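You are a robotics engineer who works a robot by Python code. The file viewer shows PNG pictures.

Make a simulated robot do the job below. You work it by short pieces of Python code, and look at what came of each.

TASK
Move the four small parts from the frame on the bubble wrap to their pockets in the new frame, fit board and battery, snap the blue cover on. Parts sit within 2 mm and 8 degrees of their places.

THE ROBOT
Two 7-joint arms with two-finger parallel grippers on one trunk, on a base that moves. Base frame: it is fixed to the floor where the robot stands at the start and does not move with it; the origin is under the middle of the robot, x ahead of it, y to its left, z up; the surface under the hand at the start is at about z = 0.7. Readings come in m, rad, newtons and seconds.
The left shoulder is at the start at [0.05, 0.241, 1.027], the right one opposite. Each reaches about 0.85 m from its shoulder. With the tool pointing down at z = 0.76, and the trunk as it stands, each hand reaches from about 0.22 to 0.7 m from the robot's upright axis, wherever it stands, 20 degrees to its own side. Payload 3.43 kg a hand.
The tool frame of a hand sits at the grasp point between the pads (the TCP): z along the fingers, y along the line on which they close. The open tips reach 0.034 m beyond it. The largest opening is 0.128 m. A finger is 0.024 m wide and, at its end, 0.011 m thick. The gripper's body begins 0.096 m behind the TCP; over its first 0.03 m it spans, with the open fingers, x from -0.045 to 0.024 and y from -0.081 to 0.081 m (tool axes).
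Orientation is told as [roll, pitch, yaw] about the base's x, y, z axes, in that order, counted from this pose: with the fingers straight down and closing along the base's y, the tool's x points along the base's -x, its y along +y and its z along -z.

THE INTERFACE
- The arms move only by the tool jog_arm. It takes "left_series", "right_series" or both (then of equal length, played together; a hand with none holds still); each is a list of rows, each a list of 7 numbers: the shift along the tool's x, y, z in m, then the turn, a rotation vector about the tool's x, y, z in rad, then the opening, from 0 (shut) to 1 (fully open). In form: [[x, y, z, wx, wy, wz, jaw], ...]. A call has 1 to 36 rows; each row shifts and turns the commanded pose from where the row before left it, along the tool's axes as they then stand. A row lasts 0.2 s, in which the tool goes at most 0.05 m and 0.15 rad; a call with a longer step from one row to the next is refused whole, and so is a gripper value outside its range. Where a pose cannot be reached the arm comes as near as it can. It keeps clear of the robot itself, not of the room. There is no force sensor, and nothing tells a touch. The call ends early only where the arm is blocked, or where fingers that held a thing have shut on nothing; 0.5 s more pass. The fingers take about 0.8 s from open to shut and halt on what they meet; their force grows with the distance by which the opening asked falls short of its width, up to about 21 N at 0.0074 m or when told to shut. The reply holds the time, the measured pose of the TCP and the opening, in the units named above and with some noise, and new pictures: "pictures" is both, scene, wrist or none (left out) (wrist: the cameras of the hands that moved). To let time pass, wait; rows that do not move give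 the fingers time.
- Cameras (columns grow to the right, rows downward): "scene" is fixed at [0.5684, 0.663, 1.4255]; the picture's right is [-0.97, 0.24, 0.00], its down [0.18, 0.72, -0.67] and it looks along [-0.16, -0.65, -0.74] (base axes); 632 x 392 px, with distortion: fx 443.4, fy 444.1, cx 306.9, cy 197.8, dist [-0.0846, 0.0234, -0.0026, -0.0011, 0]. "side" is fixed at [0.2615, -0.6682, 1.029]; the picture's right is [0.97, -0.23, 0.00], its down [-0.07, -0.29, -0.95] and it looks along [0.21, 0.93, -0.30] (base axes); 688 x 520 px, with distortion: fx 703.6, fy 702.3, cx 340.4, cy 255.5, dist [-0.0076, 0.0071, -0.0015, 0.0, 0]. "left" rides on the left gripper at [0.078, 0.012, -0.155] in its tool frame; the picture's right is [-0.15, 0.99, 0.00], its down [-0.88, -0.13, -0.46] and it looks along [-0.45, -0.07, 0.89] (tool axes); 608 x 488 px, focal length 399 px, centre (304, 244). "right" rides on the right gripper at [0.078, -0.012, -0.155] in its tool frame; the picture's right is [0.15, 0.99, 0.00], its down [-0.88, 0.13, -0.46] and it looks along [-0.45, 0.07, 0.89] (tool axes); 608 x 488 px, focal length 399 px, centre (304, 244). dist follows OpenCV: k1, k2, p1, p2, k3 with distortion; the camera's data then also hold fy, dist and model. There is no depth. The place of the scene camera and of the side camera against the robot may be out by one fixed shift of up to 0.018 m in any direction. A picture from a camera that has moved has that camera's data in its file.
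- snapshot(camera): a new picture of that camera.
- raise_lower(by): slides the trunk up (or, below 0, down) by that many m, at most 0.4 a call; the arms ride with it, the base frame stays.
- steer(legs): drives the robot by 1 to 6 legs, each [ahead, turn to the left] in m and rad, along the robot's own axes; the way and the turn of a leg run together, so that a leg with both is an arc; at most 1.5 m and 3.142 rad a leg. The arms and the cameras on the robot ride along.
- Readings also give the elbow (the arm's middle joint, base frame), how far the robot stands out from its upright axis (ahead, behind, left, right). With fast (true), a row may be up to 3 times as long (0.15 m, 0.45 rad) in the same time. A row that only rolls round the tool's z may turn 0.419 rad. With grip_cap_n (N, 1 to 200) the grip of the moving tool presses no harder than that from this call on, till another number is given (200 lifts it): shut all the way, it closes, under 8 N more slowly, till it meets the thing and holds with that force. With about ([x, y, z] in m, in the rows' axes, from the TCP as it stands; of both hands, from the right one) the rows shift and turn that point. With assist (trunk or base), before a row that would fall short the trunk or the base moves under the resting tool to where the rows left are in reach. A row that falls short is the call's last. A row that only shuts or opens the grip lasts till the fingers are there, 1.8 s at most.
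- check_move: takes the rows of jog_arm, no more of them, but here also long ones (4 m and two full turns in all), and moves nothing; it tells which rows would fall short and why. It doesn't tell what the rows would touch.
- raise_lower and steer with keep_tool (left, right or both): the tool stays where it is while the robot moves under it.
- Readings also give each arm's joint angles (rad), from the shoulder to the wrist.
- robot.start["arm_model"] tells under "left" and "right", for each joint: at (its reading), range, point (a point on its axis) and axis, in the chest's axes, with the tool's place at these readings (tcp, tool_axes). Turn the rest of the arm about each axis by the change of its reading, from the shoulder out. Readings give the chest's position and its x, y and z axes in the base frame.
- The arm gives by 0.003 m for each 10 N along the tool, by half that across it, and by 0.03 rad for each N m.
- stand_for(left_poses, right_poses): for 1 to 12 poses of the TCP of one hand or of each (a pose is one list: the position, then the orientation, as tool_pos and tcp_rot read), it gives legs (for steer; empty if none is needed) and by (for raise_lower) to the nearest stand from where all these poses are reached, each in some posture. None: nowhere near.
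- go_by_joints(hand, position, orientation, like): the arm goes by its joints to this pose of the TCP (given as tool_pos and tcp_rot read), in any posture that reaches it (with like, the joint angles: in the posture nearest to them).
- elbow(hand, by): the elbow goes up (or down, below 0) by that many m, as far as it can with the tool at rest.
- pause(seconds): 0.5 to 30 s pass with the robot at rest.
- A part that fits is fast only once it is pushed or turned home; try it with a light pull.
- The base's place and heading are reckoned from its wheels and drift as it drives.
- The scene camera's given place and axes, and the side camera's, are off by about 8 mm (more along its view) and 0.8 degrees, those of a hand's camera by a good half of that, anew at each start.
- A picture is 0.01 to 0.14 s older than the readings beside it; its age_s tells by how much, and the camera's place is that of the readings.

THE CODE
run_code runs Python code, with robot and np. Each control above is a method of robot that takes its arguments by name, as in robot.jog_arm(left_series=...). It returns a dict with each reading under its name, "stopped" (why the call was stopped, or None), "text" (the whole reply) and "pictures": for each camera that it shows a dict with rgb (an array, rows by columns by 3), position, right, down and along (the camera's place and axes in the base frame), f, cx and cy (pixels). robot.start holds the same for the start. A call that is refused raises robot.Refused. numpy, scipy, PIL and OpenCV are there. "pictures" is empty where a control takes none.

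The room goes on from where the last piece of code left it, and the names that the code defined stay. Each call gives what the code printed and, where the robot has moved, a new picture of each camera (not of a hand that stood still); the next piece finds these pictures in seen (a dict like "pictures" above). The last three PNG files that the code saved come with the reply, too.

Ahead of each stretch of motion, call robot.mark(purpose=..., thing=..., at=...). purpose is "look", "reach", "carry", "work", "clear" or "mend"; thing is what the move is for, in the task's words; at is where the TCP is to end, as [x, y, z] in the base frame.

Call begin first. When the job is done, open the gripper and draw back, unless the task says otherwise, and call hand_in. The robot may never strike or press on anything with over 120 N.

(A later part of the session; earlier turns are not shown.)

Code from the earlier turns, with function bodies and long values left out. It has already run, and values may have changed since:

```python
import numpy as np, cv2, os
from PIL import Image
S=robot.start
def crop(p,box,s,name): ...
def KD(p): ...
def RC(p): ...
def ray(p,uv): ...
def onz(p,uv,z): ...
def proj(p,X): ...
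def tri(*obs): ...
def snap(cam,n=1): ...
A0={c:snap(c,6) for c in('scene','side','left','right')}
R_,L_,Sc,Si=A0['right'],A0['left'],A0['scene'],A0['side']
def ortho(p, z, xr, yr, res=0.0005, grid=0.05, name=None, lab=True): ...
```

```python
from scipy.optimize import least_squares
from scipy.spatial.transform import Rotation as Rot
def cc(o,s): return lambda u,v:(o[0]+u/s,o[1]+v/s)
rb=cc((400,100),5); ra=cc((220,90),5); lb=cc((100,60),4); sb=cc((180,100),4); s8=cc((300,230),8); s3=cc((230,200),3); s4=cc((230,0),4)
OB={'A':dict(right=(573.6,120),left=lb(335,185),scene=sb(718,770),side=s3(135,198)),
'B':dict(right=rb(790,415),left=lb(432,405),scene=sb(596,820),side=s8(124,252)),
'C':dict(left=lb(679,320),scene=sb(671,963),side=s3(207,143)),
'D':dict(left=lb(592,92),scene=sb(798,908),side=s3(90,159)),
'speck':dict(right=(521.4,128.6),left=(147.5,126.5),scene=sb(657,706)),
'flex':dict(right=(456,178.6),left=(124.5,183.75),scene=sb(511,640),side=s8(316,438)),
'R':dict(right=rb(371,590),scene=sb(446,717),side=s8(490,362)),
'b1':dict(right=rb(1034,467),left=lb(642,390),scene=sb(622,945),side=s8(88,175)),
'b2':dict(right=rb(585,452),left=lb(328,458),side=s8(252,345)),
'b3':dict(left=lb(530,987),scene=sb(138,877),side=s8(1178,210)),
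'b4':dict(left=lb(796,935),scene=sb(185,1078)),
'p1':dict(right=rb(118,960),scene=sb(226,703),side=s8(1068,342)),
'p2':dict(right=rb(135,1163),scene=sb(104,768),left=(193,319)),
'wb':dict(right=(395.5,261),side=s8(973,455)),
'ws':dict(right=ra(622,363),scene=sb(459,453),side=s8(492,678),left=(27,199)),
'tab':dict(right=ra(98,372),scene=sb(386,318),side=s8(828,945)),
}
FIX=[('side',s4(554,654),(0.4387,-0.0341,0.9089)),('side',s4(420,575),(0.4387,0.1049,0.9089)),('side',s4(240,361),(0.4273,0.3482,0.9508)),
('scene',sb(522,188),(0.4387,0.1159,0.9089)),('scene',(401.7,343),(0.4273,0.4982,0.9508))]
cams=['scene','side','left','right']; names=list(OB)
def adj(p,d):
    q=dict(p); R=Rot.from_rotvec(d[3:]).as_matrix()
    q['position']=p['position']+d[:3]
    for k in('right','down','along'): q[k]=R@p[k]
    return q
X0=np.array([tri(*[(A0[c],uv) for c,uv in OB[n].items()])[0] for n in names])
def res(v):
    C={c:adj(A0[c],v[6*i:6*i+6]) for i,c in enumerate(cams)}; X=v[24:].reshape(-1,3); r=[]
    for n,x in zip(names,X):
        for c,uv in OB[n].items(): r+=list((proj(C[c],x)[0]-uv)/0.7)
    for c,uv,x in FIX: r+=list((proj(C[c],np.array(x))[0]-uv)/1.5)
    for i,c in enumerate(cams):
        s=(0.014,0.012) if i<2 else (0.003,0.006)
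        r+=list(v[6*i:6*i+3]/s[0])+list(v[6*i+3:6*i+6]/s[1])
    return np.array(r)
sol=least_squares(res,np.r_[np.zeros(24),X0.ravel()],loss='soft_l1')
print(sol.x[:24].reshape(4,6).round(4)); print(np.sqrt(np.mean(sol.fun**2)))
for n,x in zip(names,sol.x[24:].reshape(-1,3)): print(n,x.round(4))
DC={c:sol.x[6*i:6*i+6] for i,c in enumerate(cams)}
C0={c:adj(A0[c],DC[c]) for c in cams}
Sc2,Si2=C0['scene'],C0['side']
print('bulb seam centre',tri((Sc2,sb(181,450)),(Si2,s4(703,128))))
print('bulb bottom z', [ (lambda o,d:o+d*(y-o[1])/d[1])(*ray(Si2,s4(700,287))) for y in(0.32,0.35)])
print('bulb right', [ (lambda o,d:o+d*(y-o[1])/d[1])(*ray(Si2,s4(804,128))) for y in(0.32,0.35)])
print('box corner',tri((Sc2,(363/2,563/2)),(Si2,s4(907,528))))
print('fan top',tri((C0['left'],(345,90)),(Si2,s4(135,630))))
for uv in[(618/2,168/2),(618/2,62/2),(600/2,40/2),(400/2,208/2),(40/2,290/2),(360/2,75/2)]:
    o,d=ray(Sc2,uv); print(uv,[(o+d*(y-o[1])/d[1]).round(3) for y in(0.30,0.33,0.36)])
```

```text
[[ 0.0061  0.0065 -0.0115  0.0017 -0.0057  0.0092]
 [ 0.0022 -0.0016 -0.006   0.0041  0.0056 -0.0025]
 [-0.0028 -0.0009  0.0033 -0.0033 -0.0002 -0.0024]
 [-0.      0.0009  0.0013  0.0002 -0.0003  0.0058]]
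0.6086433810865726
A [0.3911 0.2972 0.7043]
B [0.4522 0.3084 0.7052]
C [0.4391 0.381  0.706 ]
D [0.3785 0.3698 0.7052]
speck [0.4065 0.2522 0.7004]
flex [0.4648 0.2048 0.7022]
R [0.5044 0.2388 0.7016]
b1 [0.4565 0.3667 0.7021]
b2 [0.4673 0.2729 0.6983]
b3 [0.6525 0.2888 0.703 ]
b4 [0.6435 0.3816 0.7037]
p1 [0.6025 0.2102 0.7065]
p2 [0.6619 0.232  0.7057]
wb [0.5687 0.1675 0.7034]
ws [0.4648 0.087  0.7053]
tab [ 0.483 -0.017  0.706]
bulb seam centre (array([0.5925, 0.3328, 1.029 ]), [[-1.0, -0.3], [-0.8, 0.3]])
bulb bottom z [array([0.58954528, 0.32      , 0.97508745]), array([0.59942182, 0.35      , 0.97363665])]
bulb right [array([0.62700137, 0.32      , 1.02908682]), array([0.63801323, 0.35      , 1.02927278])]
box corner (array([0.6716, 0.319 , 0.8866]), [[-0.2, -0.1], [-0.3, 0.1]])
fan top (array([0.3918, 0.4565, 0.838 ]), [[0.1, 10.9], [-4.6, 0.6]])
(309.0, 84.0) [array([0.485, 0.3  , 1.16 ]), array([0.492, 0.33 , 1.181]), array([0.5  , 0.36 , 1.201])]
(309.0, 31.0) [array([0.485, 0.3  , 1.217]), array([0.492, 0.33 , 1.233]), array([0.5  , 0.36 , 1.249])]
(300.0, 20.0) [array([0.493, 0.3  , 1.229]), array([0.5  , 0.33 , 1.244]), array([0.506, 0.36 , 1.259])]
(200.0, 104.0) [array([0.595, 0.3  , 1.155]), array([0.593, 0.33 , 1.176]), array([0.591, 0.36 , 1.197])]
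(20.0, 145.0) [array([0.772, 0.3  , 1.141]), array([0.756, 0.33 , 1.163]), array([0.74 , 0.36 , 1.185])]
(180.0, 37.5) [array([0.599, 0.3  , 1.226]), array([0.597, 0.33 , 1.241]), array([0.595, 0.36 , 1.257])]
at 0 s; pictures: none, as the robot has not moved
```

```python
from scipy.spatial.transform import Slerp
from scipy.interpolate import CubicSpline
R0=np.diag([-1.,1,-1])
def Rrpy(rpy): return Rot.from_euler('xyz',rpy).as_matrix()@R0
def Ryt(yaw,tilt=0,roll=0):
    # degrees; tilt>0 leans the wrist to the camera's side
    return Rot.from_euler('z',yaw,degrees=True).as_matrix()@Rot.from_euler('x',roll,degrees=True).as_matrix()@Rot.from_euler('y',-tilt,degrees=True).as_matrix()@R0
CMD={'left':[np.array([0.4276,0.4234,0.9848]),R0.copy(),1.0],'right':[np.array([0.4386,0.0407,0.9429]),R0.copy(),1.0]}
LOG=[]; VIEWS=[]
def plan(hand,wps,v=0.035,w=0.12,blend=0.03,nmin=2):
    """wps: list of (pos,R,gap or None); corners rounded, eased speed"""
    p0,Rc,j0=CMD[hand]; Ps=[p0];Rs=[Rc];Js=[j0]
    for p,R,g in wps:
        Ps.append(np.array(p,float)); Rs.append(Rs[-1] if R is None else R); Js.append(Js[-1] if g is None else g/0.128)
    Ps=np.array(Ps); rr=Rot.from_matrix(np.array(Rs))
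    cost=[max(np.linalg.norm(Ps[i+1]-Ps[i])/v,(rr[i].inv()*rr[i+1]).magnitude()/w,1e-3) for i in range(len(wps))]
    T=np.r_[0,np.cumsum(cost)]; N=1500; t=np.linspace(0,T[-1],N)
    P=np.stack([np.interp(t,T,Ps[:,k]) for k in range(3)],1)
    for i in range(1,len(wps)):
        b=min(blend/v,0.5*cost[i-1],0.5*cost[i]); m=abs(t-T[i])<b; s=((t[m]-T[i]+b)/(2*b))[:,None]
        a=Ps[i]+(Ps[i-1]-Ps[i])*b/cost[i-1]; c=Ps[i]+(Ps[i+1]-Ps[i])*b/cost[i]
        P[m]=(1-s)**2*a+2*s*(1-s)*Ps[i]+s*s*c
    n=max(nmin,int(np.ceil(T[-1]))+(2 if T[-1]>1.5 else 1))
    sp=np.minimum(1,np.minimum(np.arange(1,n+1),np.arange(n,0,-1))/3.); tt=np.clip(np.cumsum(sp)/sp.sum()*T[-1],0,T[-1])
    sl=Slerp(T,rr)
    return [(np.array([np.interp(x,t,P[:,k]) for k in range(3)]),sl(x).as_matrix(),float(np.interp(x,T,Js))) for x in tt]
def torows(hand,poses):
    p,R,_=CMD[hand]; rows=[]
    for q,Q,j in poses:
        rows.append([float(x) for x in np.r_[R.T@(q-p),Rot.from_matrix(R.T@Q).as_rotvec(),np.clip(j,0,1)]]); p,R=q,Q
    return rows
def report(r,hand):
    p=np.array(r[hand+'_tool_pos']); R=Rrpy(r[hand+'_tcp_rot'])
    print(hand,'t',r['time'],'stopped',r['stopped'],'pos',p,'err mm',((p-CMD[hand][0])*1e3).round(1),'rot err mrad',(Rot.from_matrix(R@CMD[hand][1].T).as_rotvec()*1e3).round(1),'gap',r[hand+'_finger_gap'])
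    print('   q',r[hand+'_joint angles'],'elbow',r[hand+'_elbow'],'chest',r['chest position'])
def play(hand,poses,**kw):
    global LAST
    rows=torows(hand,poses); assert len(rows)<=36,len(rows)
    r=robot.jog_arm(**{hand+'_series':rows},**kw); LAST=r
    CMD[hand]=[poses[-1][0].copy(),poses[-1][1].copy(),poses[-1][2]]
    LOG.append((hand,[np.copy(x) for x in CMD[hand]],{k:v for k,v in r.items() if k!='pictures'})); report(r,hand)
    if r['stopped'] or 'short' in r['text']: print(r['text'])
    return r
def go(hand,wps,v=0.035,w=0.12,blend=0.03,nmin=2,**kw): return play(hand,plan(hand,wps,v,w,blend,nmin),**kw)
def chk(hand,wps,**kw):
    rows=torows(hand,plan(hand,wps,**kw)); r=robot.check_move(**{hand+'_series':rows}); print(len(rows),'rows:',r['text']); return r
V={}
def view(name,hand,n=6):
    p=snap(hand,n); p.pop('all'); p.pop('r'); p['hand']=hand
    if hand in CMD:
        p['cmd']=[np.copy(x) for x in CMD[hand]]; p['tp']=np.array(LAST[hand+'_tool_pos']); p['tR']=Rrpy(LAST[hand+'_tcp_rot']); p['gap']=LAST[hand+'_finger_gap']; p['q']=LAST[hand+'_joint angles']
        print(name,'cam in tool',(p['tR'].T@(p['position']-p['tp'])).round(4),(p['tR'].T@p['along']).round(4))
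    V[name]=p; return p
LAST=S
for c in('left','right'): view(c[0].upper()+'0',c)
fake=dict(R_); 
for tcp in([0.505,0.05,0.785],[0.51,0.04,0.785]):
    fake['position']=R_['position']+np.array(tcp)-CMD['right'][0]
    print(proj(fake,[[0.434,-0.014,0.708],[0.509,-0.005,0.708],[0.414,0.149,.708],[0.49,0.158,.708]]).round())
chk('right',[([0.507,0.04,0.785],None,None),([0.46,-0.27,0.84],None,None)]);
```

```text
L0 cam in tool [ 0.0761  0.0119 -0.1554] [-0.4501 -0.0671  0.8904]
R0 cam in tool [ 0.0764 -0.012  -0.1552] [-0.4509  0.0675  0.8901]
[[202.  34.]
 [213. 176.]
 [519.  43.]
 [484. 184.]]
[[222.  27.]
 [230. 171.]
 [541.  36.]
 [503. 179.]]
17 rows: every row is in reach
at 0 s; pictures: scene, side
```

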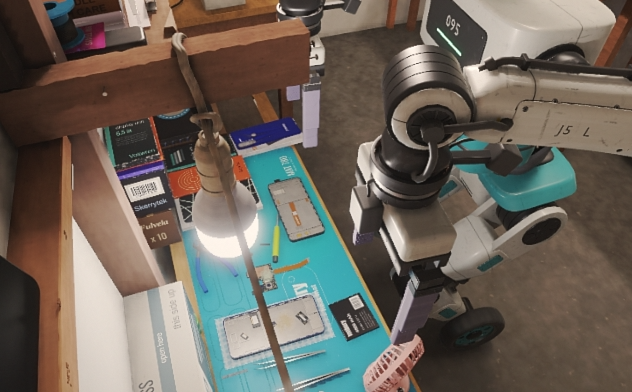

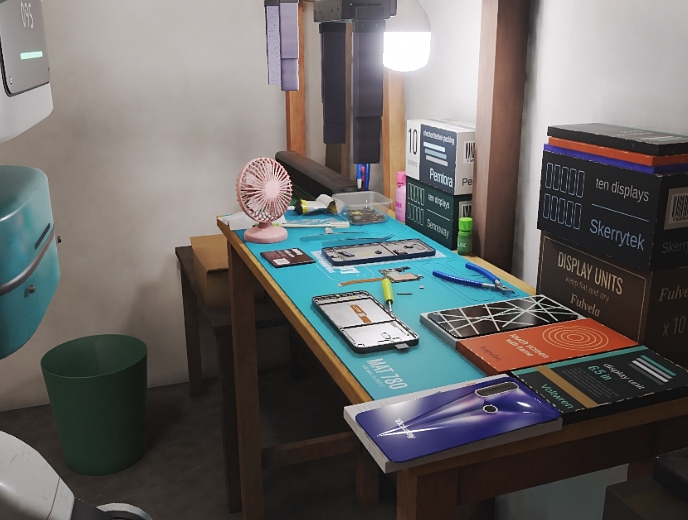

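```python
robot.mark(purpose='look',thing='pockets in the new frame',at=[0.51,0.04,0.785])
r=go('right',[([0.51,0.04,0.785],None,None)])
print(r['text'])
p=view('R1','right',8)
crop(p,(195,15,375,185),7,'a.png'); crop(p,(400,20,560,195),7,'b.png')
```

```text
right t 1.8 stopped None pos [0.5081 0.0411 0.7833] err mm [-1.9  1.1 -1.7] rot err mrad [ 0.  2. -1.] gap 0.1281
   q [1.646, -0.01, -1.721, 1.112, -1.435, 1.47, -2.032] elbow [0.3599, -0.2186, 1.047] chest [0.0011, 0.0007, 1.0265]
time: 1.8
left_tool_pos: [0.4274, 0.4232, 0.9848]
left_tcp_rot: [-0.001, -0.001, 0.002]
left_finger_gap: 0.128
left_joint angles: [-0.384, 2.182, 0.52, 1.559, 2.131, -1.628, 0.279]
left_elbow: [0.135, 0.4909, 1.1946]
right_tool_pos: [0.5081, 0.0411, 0.7833]
right_tcp_rot: [0.0, 0.002, -0.001]
right_finger_gap: 0.1281
right_joint angles: [1.646, -0.01, -1.721, 1.112, -1.435, 1.47, -2.032]
right_elbow: [0.3599, -0.2186, 1.047]
right joints allow a turn about the tool's z of: [5.061, -0.873]
trunk travel left (down, up): [-0.198, 0.203]
robot x, y, heading: [-0.0039, 0.0009, -0.003]
stands out: [0.555, 0.28, 0.559, 0.292]
chest position: [0.0011, 0.0007, 1.0265]
chest axes: [[1.0, 0.0, -0.0001], [0.0, 1.0, 0.0], [0.0001, 0.0, 1.0]]
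R1 cam in tool [ 0.0754 -0.0107 -0.1552] [-0.4513  0.0665  0.8899]
at 2 s; pictures: scene, right, side, a.png, b.png
```

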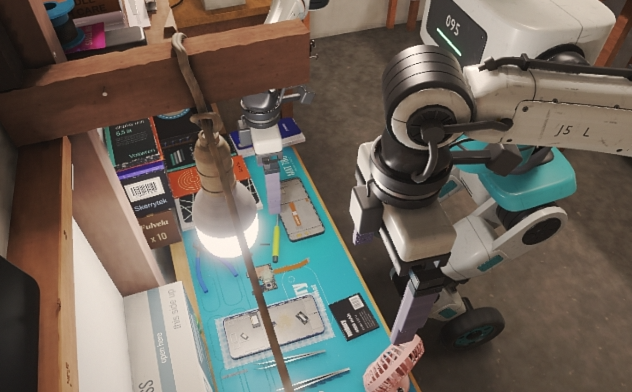

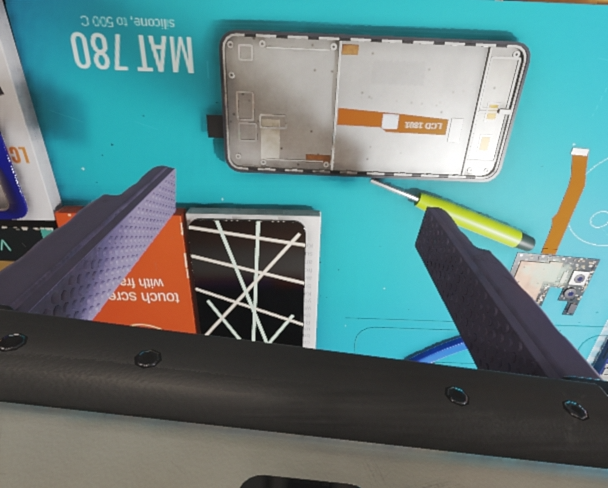

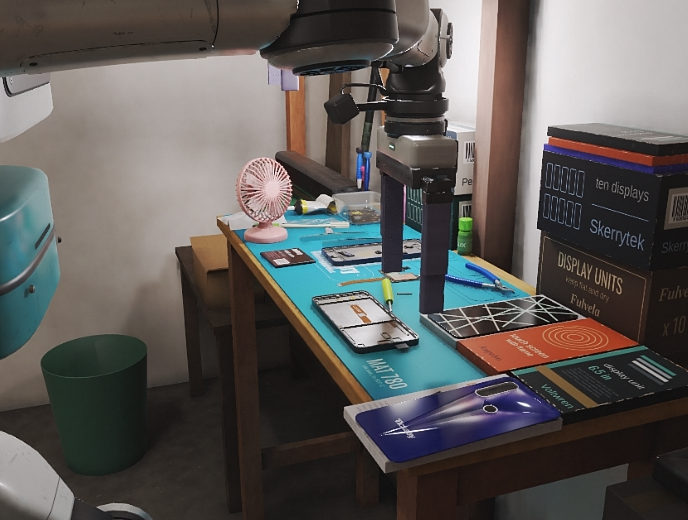

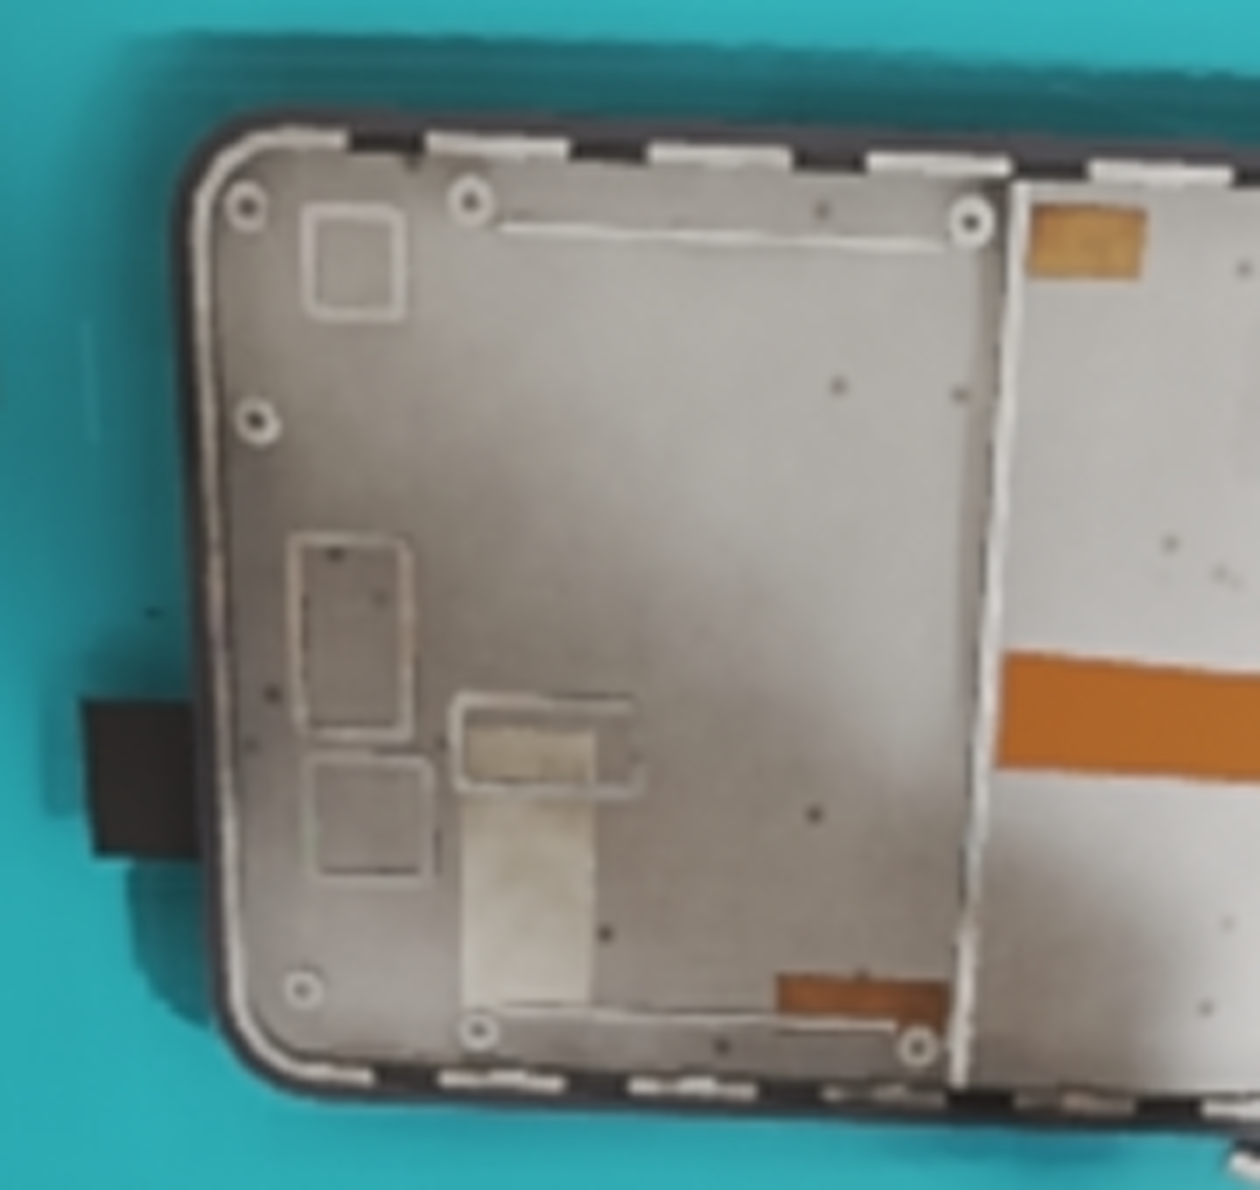

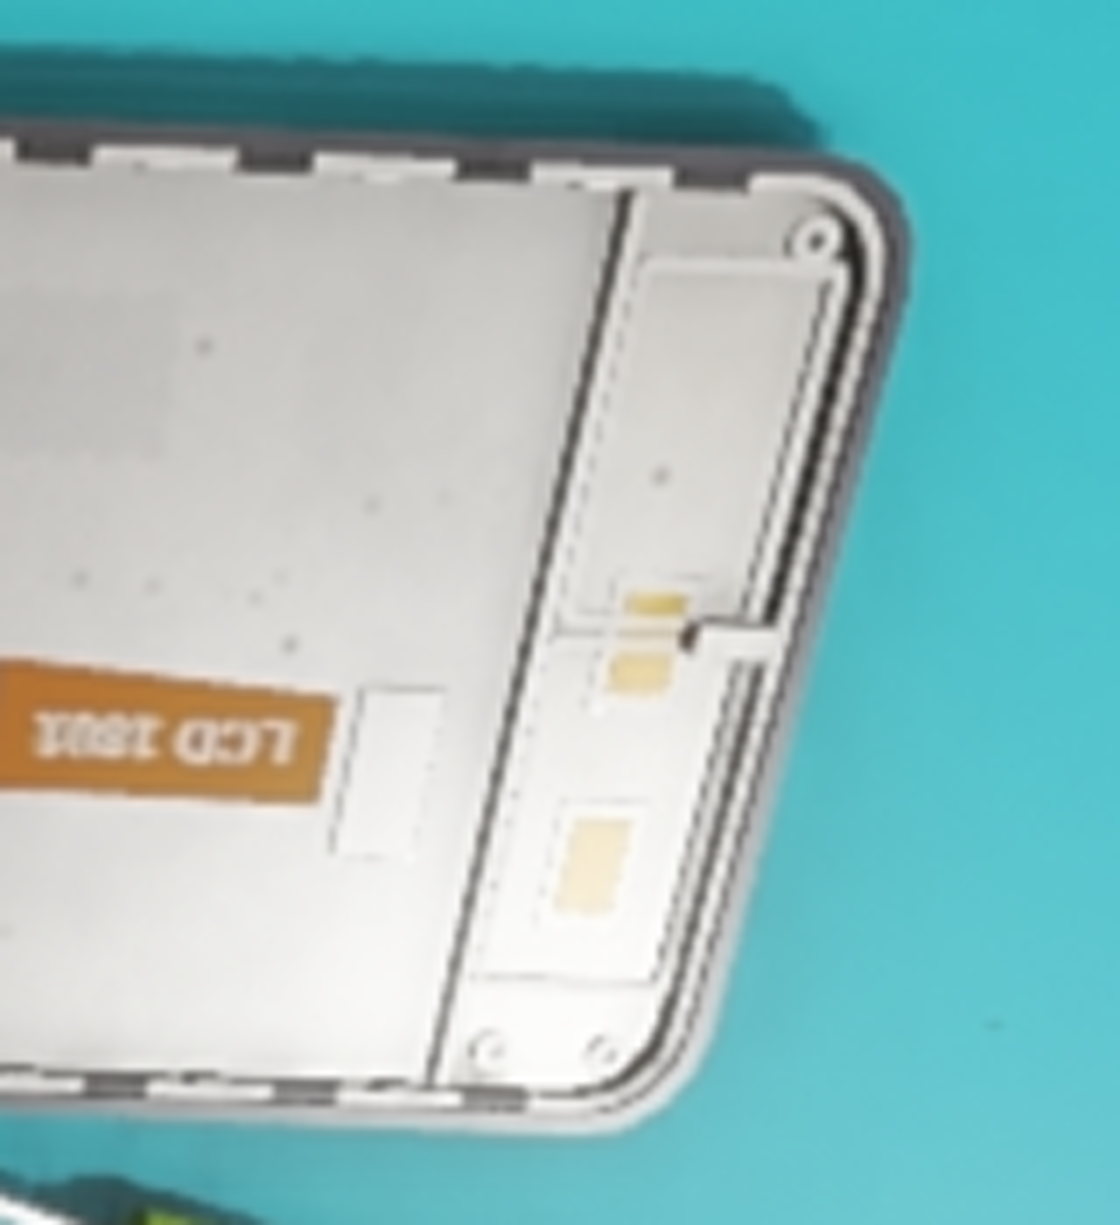

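```python
# camera mount as the readings give it
MNT={}
for h,n in(('left','L0'),('right','R0')):
    p=V[n]; MNT[h]=(p['tR'].T@(p['position']-p['tp']), p['tR'].T@RC(p).T); print(h,MNT[h][0].round(4),MNT[h][1].round(4))
p=view('R1','right',8); print(p['position'],p['along'],p['right'])
def orth2(p,z,c,ang,hw,hh,res=0.0001,grid=0.005,name=None,gain=None):
    # picture right = direction ang+90, down = direction ang ; labels in mm about c
    a=np.radians(ang); e1=np.array([np.cos(a),np.sin(a),0]); e2=np.array([-np.sin(a),np.cos(a),0])
    us=np.arange(-hw,hw,res)+res/2; vs=np.arange(-hh,hh,res)+res/2; U,Vv=np.meshgrid(us,vs)
    W=np.array([c[0],c[1],z])+U[...,None]*e2+Vv[...,None]*e1
    K,D=KD(p); C=(W.reshape(-1,3)-p['position'])@RC(p).T; a=C[:,0]/C[:,2]; b=C[:,1]/C[:,2]; r2=a*a+b*b
    k=1+D[0]*r2+D[1]*r2*r2; a2=a*k+2*D[2]*a*b+D[3]*(r2+2*a*a); b2=b*k+D[2]*(r2+2*b*b)+2*D[3]*a*b
    u=(K[0,0]*a2+K[0,2]-.5).reshape(U.shape).astype(np.float32); v=(K[1,1]*b2+K[1,2]-.5).reshape(U.shape).astype(np.float32)
    im=cv2.remap(p['rgb'],u,v,cv2.INTER_CUBIC)
    if gain: im=np.clip((im.astype(float)-gain[0])*255/(gain[1]-gain[0]),0,255).astype(np.uint8)
    if grid:
        for y in np.arange(-int(hh/grid),int(hh/grid)+1)*grid:
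            j=int(round((y+hh)/res)); cv2.putText(im,'%d'%round(y*1e3),(2,j+4),0,.4,(255,0,0),1)
            for x in np.arange(-int(hw/grid),int(hw/grid)+1)*grid:
                i=int(round((x+hw)/res)); cv2.circle(im,(i,j),1,(255,0,0),-1)
        for x in np.arange(-int(hw/grid),int(hw/grid)+1)*grid:
            cv2.putText(im,'%d'%round(x*1e3),(int(round((x+hw)/res))-8,12),0,.4,(255,0,0),1)
    if name: Image.fromarray(im).save(name)
    return im
q=adj(p,DC['right'])
orth2(q,0.7055,(0.459,0.073),7.3,0.09,0.045,0.000125,name='a.png')
orth2(q,0.703,(0.52,0.225),0,0.045,0.075,0.000125,name='b.png');
```

```text
left [ 0.0761  0.0119 -0.1554] [[-1.465e-01 -8.809e-01 -4.501e-01]
 [ 9.892e-01 -1.302e-01 -6.710e-02]
 [ 6.000e-04 -4.551e-01  8.904e-01]]
right [ 0.0764 -0.012  -0.1552] [[ 1.473e-01 -8.804e-01 -4.509e-01]
 [ 9.892e-01  1.309e-01  6.750e-02]
 [-4.000e-04 -4.559e-01  8.901e-01]]
R1 cam in tool [ 0.0754 -0.0107 -0.1552] [-0.4513  0.0665  0.8899]
[0.433  0.0305 0.9387] [ 0.4496  0.0661 -0.8908] [-1.467e-01  9.892e-01 -5.000e-04]
at 2 s; pictures: a.png, b.png
```

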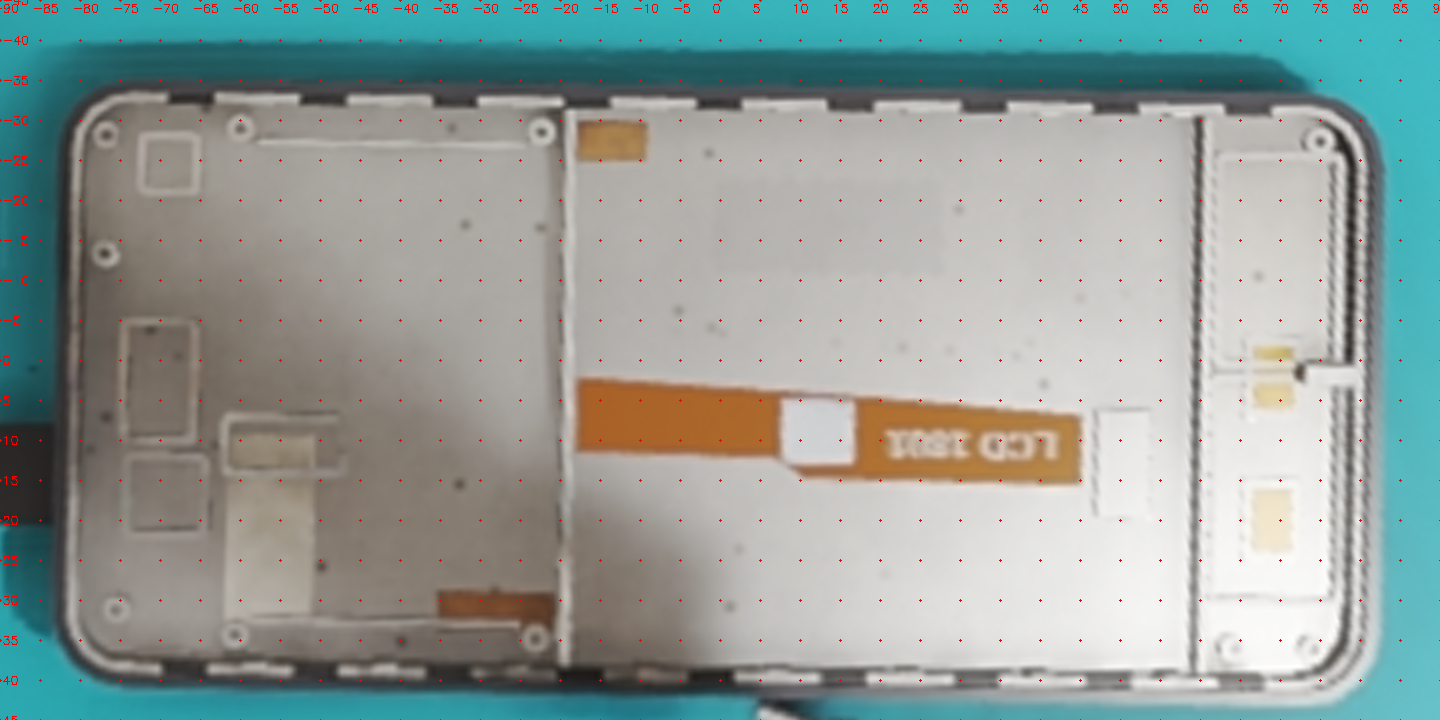

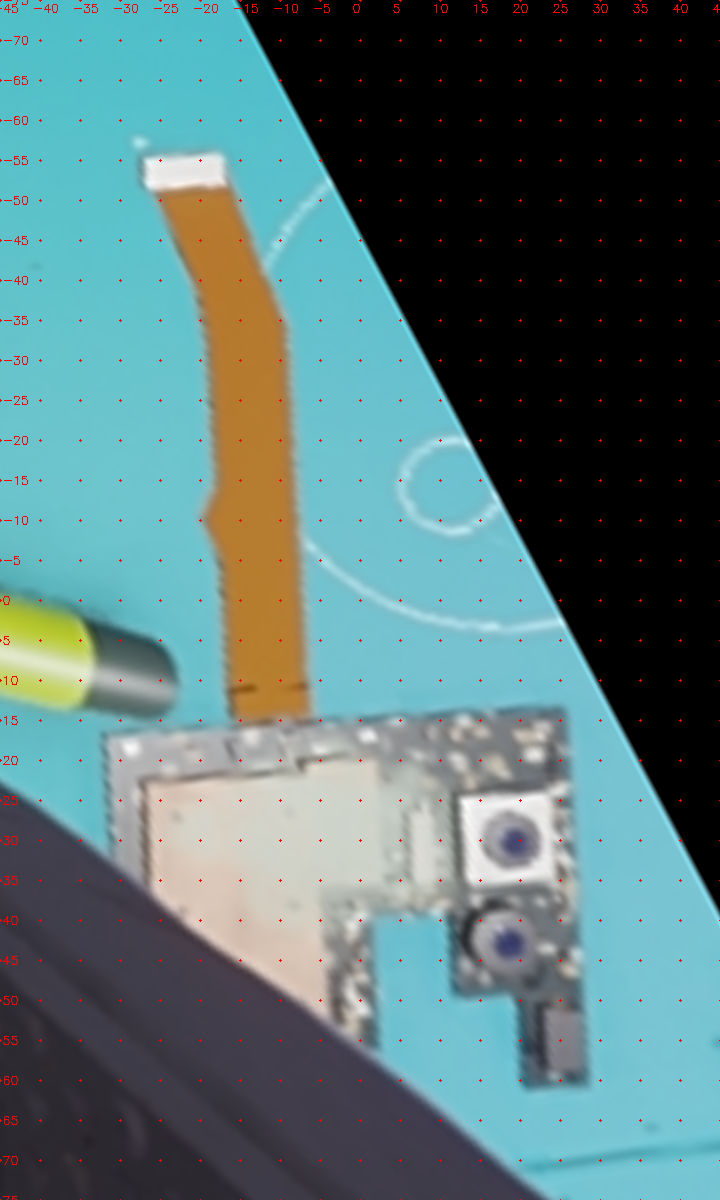

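```python
def play2(pl,pr,**kw):
    global LAST
    n=max(len(pl),len(pr)); pl=pl+[pl[-1]]*(n-len(pl)); pr=pr+[pr[-1]]*(n-len(pr))
    r=robot.jog_arm(left_series=torows('left',pl),right_series=torows('right',pr),**kw); LAST=r
    for h,ps in(('left',pl),('right',pr)):
        CMD[h]=[ps[-1][0].copy(),ps[-1][1].copy(),ps[-1][2]]; LOG.append((h,[np.copy(x) for x in CMD[h]],{k:v for k,v in r.items() if k!='pictures'})); report(r,h)
    if r['stopped'] or 'short' in r['text']: print(r['text'])
    return r
wl=[([0.44,0.365,0.91],Ryt(6,5),0.115),([0.505,0.322,0.80],Ryt(15,12),0.10)]
wr=[([0.48,-0.27,0.84],None,None)]
a=chk('left',wl); b=chk('right',wr)
if 'every row' in a['text'] and 'every row' in b['text']:
    robot.mark(purpose='reach',thing='small part (port board) in the frame on the bubble wrap',at=[0.505,0.322,0.80])
    r=play2(plan('left',wl),plan('right',wr))
    p=view('L1','left',8); view('R2','right',8); view('Si1','side',8); view('Sc1','scene',6)
    print(r['text'])
```

```text
9 rows: every row is in reach
12 rows: every row is in reach
left t 4.7 stopped None pos [0.5066 0.3222 0.8006] err mm [1.6 0.2 0.6] rot err mrad [ 1.2 -4.4 -1.8] gap 0.1003
   q [-0.803, 2.403, 0.492, 1.787, 1.866, -0.902, 0.979] elbow [0.2314, 0.4425, 1.1784] chest [0.0011, 0.0008, 1.0262]
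right t 4.7 stopped None pos [ 0.4784 -0.2695  0.8406] err mm [-1.6  0.5  0.6] rot err mrad [ 2. -0. -1.] gap 0.1281
   q [1.808, 0.89, -1.737, 1.696, -1.421, 1.571, -2.349] elbow [0.2563, -0.4709, 1.0728] chest [0.0011, 0.0008, 1.0262]
L1 cam in tool [ 0.0786  0.0117 -0.1548] [-0.448  -0.0674  0.8915]
R2 cam in tool [ 0.0749 -0.0107 -0.1548] [-0.4507  0.0687  0.8899]
time: 4.7
left_tool_pos: [0.5066, 0.3222, 0.8006]
left_tcp_rot: [0.0, -0.214, 0.26]
left_finger_gap: 0.1003
left_joint angles: [-0.803, 2.403, 0.492, 1.787, 1.866, -0.902, 0.979]
left_elbow: [0.2314, 0.4425, 1.1784]
right_tool_pos: [0.4784, -0.2695, 0.8406]
right_tcp_rot: [0.002, 0.0, -0.001]
right_finger_gap: 0.1281
right_joint angles: [1.808, 0.89, -1.737, 1.696, -1.421, 1.571, -2.349]
right_elbow: [0.2563, -0.4709, 1.0728]
left joints allow a turn about the tool's z of: [4.014, -2.094]
right joints allow a turn about the tool's z of: [5.411, -0.524]
trunk travel left (down, up): [-0.198, 0.203]
robot x, y, heading: [-0.0039, 0.0009, -0.003]
stands out: [0.539, 0.28, 0.517, 0.536]
chest position: [0.0011, 0.0008, 1.0262]
chest axes: [[1.0, 0.0, -0.0001], [0.0, 1.0, -0.0001], [0.0001, 0.0001, 1.0]]
at 5 s; pictures: scene, right, left, side
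```

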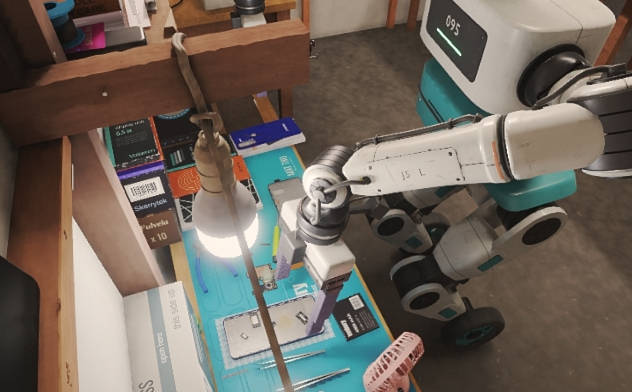

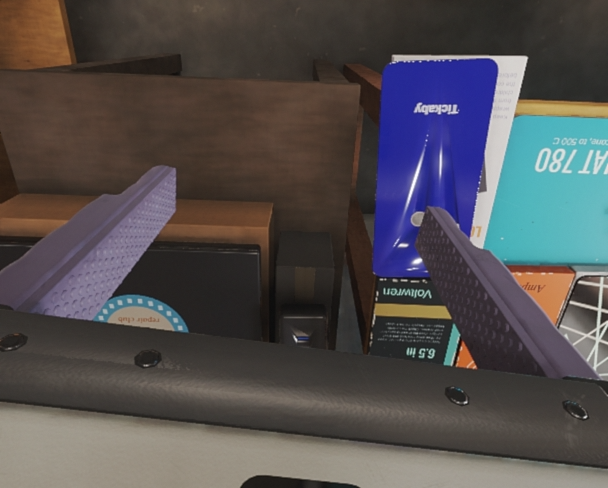

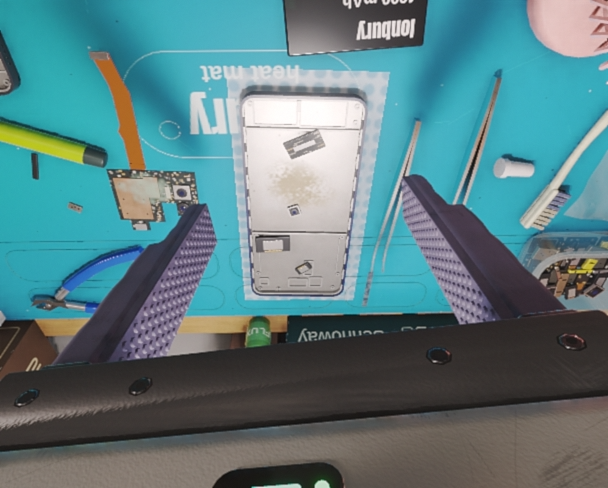

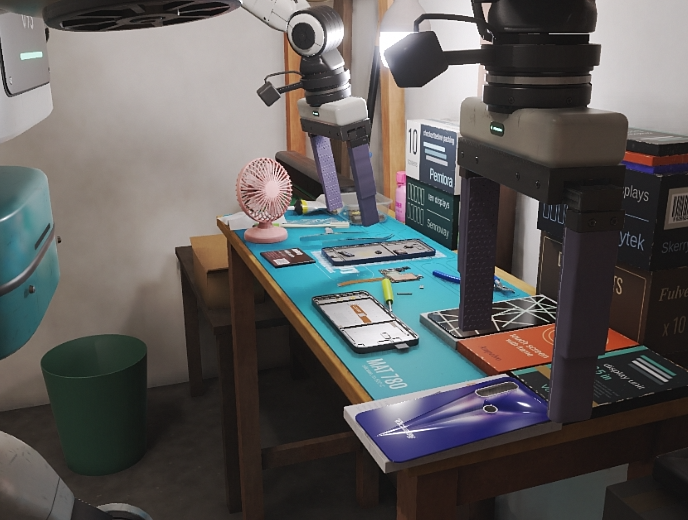

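```python
AM=S['arm_model']
def fk(hand,q,chest=(0.001,0.0007,1.0265),allp=False):
    m=AM[hand]; T=np.eye(4); pts=[]
    for i in range(7):
        a=np.array(m['axis'][i]);a/=np.linalg.norm(a); c=np.array(m['point'][i]); R=Rot.from_rotvec(a*(q[i]-m['at'][i])).as_matrix()
        pts.append((T[:3,:3]@c+T[:3,3]+chest,T[:3,:3]@a))
        E=np.eye(4);E[:3,:3]=R;E[:3,3]=c-R@c; T=T@E
    out=(T[:3,:3]@m['tcp']+T[:3,3]+chest,T[:3,:3]@np.array(m['tool_axes']).T)
    return (out,pts) if allp else out
for n in('L0','L1','R0','R1','R2'):
    p=V[n]; cp,cR,_=p['cmd']; fp,fR=fk(p['hand'],p['q'])
    print(n,'cam in cmd',(cR.T@(p['position']-cp)).round(4),(cR.T@p['along']).round(4),(cR.T@p['right']).round(4),'fk-cmd',((fp-cp)*1e3).round(1),'cam in fk',(fR.T@(p['position']-fp)).round(4),(fR.T@p['along']).round(4))
print(seen['left']['position'],V['L1']['position'],seen['right']['position'],V['R2']['position'])
p=V['L1']
crop(p,(232,85,378,195),9,'a.png'); crop(p,(235,190,365,305),9,'b.png'); crop(p,(85,140,215,245),9,'c.png')
```

```text
L0 cam in cmd [ 0.0766  0.0117 -0.1553] [-0.4511 -0.0671  0.8899] [-0.1445  0.9895  0.0014] fk-cmd [ 1.4  0.6 -0.1] cam in fk [ 0.0778  0.0112 -0.1555] [-0.4498 -0.0675  0.8905]
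L1 cam in cmd [ 0.0776  0.0117 -0.1547] [-0.452  -0.0685  0.8894] [-1.490e-01  9.889e-01  4.000e-04] fk-cmd [2.2 0.5 1. ] cam in fk [ 0.0794  0.0116 -0.1545] [-0.4485 -0.0677  0.8912]
R0 cam in cmd [ 0.0763 -0.0117 -0.1552] [-0.451   0.067   0.8901] [ 1.463e-01  9.893e-01 -4.000e-04] fk-cmd [ 0.7  0.6 -0.7] cam in fk [ 0.0771 -0.0122 -0.1559] [-0.4513  0.066   0.89  ]
R1 cam in cmd [ 0.077  -0.0095 -0.1537] [-0.4496  0.0661  0.8908] [1.467e-01 9.892e-01 5.000e-04] fk-cmd [ 0.6  1.1 -1.8] cam in fk [ 0.0777 -0.0106 -0.1555] [-0.4506  0.0662  0.8903]
R2 cam in cmd [ 0.0765 -0.0104 -0.1554] [-0.4508  0.07    0.8898] [ 0.1483  0.989  -0.0027] fk-cmd [ 0.9  1.2 -0. ] cam in fk [ 0.0773 -0.0114 -0.1555] [-0.4507  0.0691  0.8899]
[0.3976 0.3053 0.9352] [0.3976 0.3053 0.9352] [ 0.4035 -0.2804  0.9954] [ 0.4035 -0.2804  0.9954]
at 5 s; pictures: a.png, b.png, c.png
```

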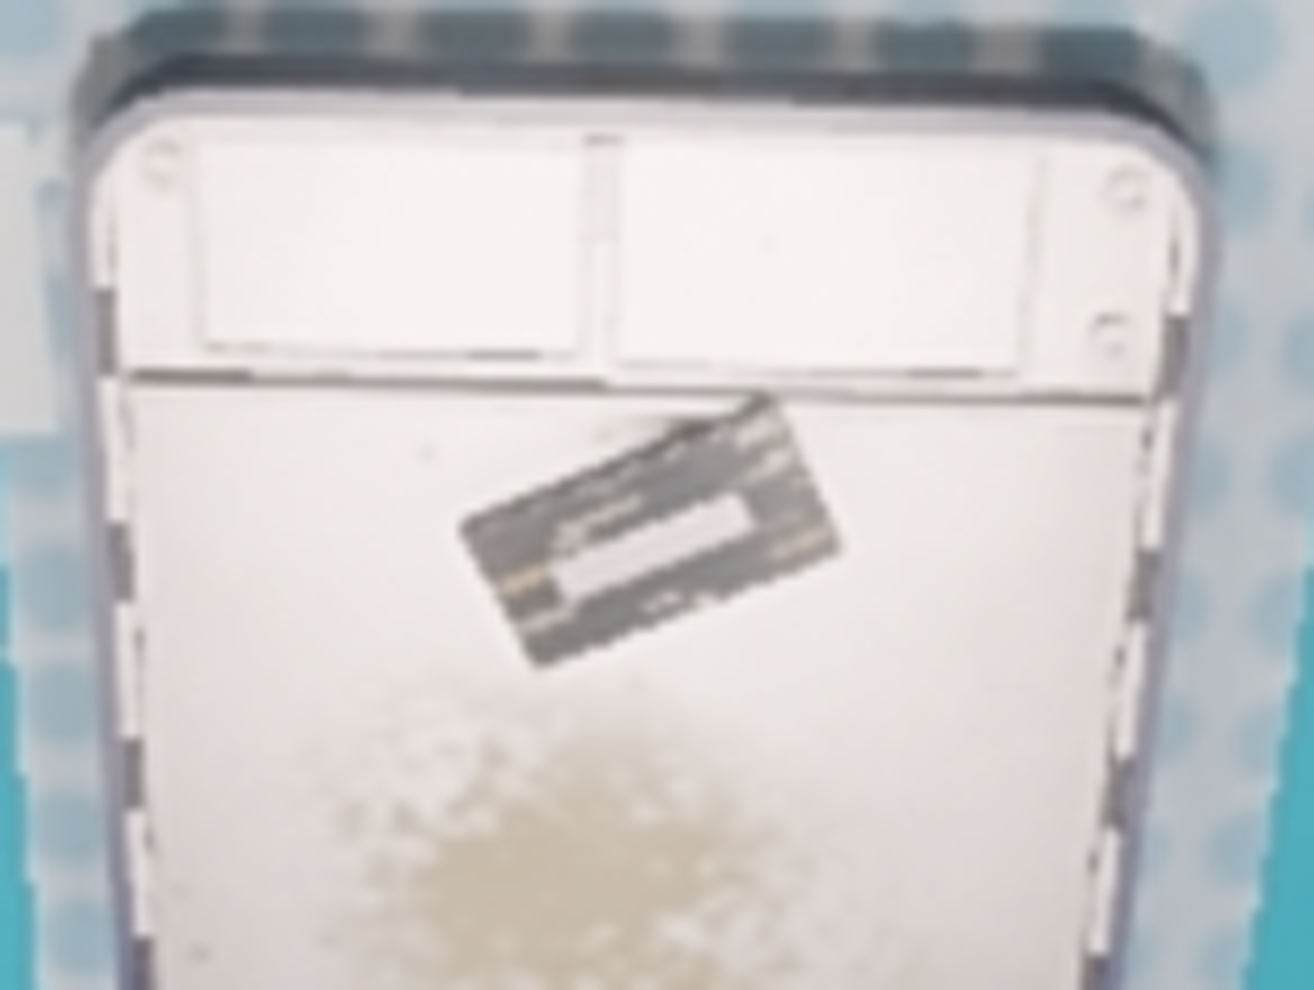

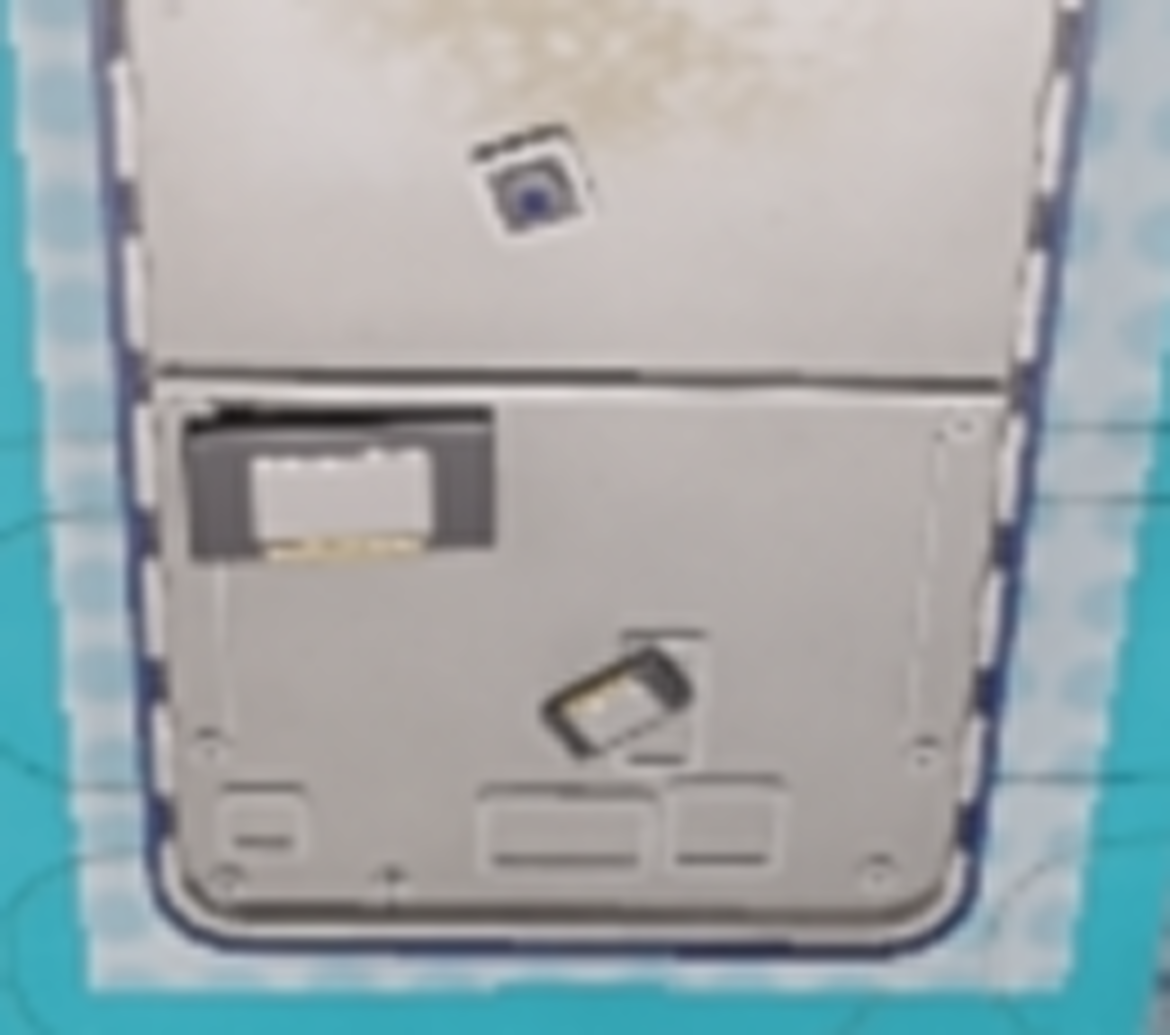

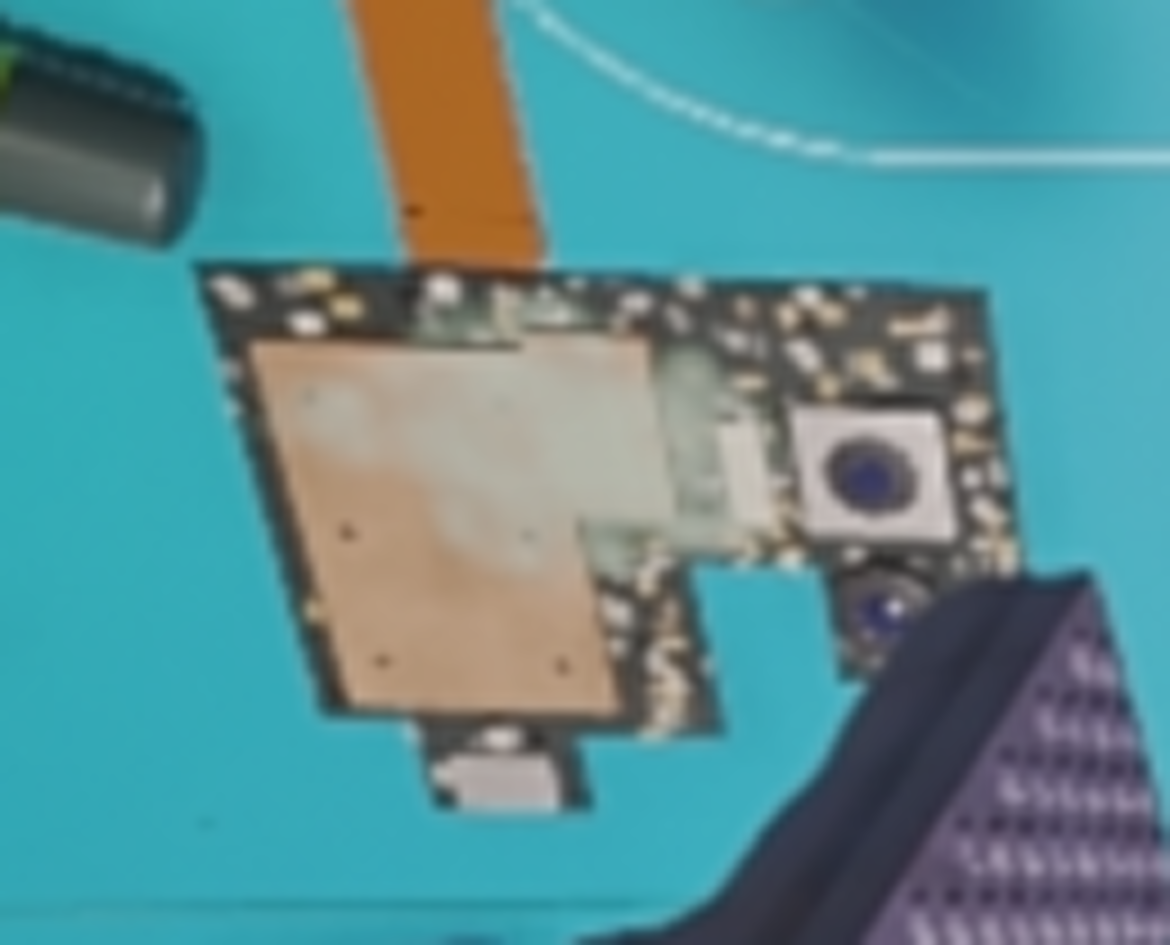

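```python
def zoom(p,box,s,gain=None,tick=5,pts=None,lines=None,interp=cv2.INTER_CUBIC):
    x0,y0,x1,y1=box; im=cv2.resize(p['rgb'][y0:y1,x0:x1],None,fx=s,fy=s,interpolation=interp)
    if gain: im=np.clip((im.astype(float)-gain[0])*255/(gain[1]-gain[0]),0,255).astype(np.uint8)
    if tick:
        for x in range(x0+(-x0)%tick,x1,tick):
            cv2.line(im,((x-x0)*s,0),((x-x0)*s,6),(255,255,0),1)
            if x%(2*tick)==0: cv2.putText(im,str(x),((x-x0)*s-10,18),0,.4,(255,255,0),1)
        for y in range(y0+(-y0)%tick,y1,tick):
            cv2.line(im,(0,(y-y0)*s),(6,(y-y0)*s),(255,255,0),1)
            if y%(2*tick)==0: cv2.putText(im,str(y),(8,(y-y0)*s+4),0,.4,(255,255,0),1)
    f=lambda u:tuple(int(round(x*16)) for x in((u[0]-x0)*s-.5,(u[1]-y0)*s-.5))
    if pts is not None:
        for u in pts: cv2.circle(im,f(u),32,(255,0,0),-1,cv2.LINE_AA,4)
    for L in (lines or []):
        col=(255,0,0)
        if isinstance(L,tuple): L,col=L
        for a,b in zip(L[:-1],L[1:]): cv2.line(im,f(a),f(b),col,1,cv2.LINE_AA,4)
    return im
def save(name,*rows):
    rs=[]
    for r in rows:
        r=r if isinstance(r,(list,tuple)) else [r]; h=max(i.shape[0] for i in r)
        rs.append(np.hstack([np.pad(i,((0,h-i.shape[0]),(0,4),(0,0))) for i in r]))
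    w=max(i.shape[1] for i in rs); Image.fromarray(np.vstack([np.pad(i,((0,4),(0,w-i.shape[1]),(0,0))) for i in rs])).save(name)
save('a.png',[zoom(V['L1'],(175,195,230,260),12),zoom(V['L1'],(390,165,445,230),12)])
save('b.png',[zoom(V['L0'],(150,198,205,263),12),zoom(V['L0'],(418,162,473,227),12)])
save('c.png',[zoom(V['Si1'],(535,330,615,430),8,gain=(0,150)),zoom(V['Si1'],(250,0,390,235),4)])
```

```text
at 5 s; pictures: a.png, b.png, c.png
```

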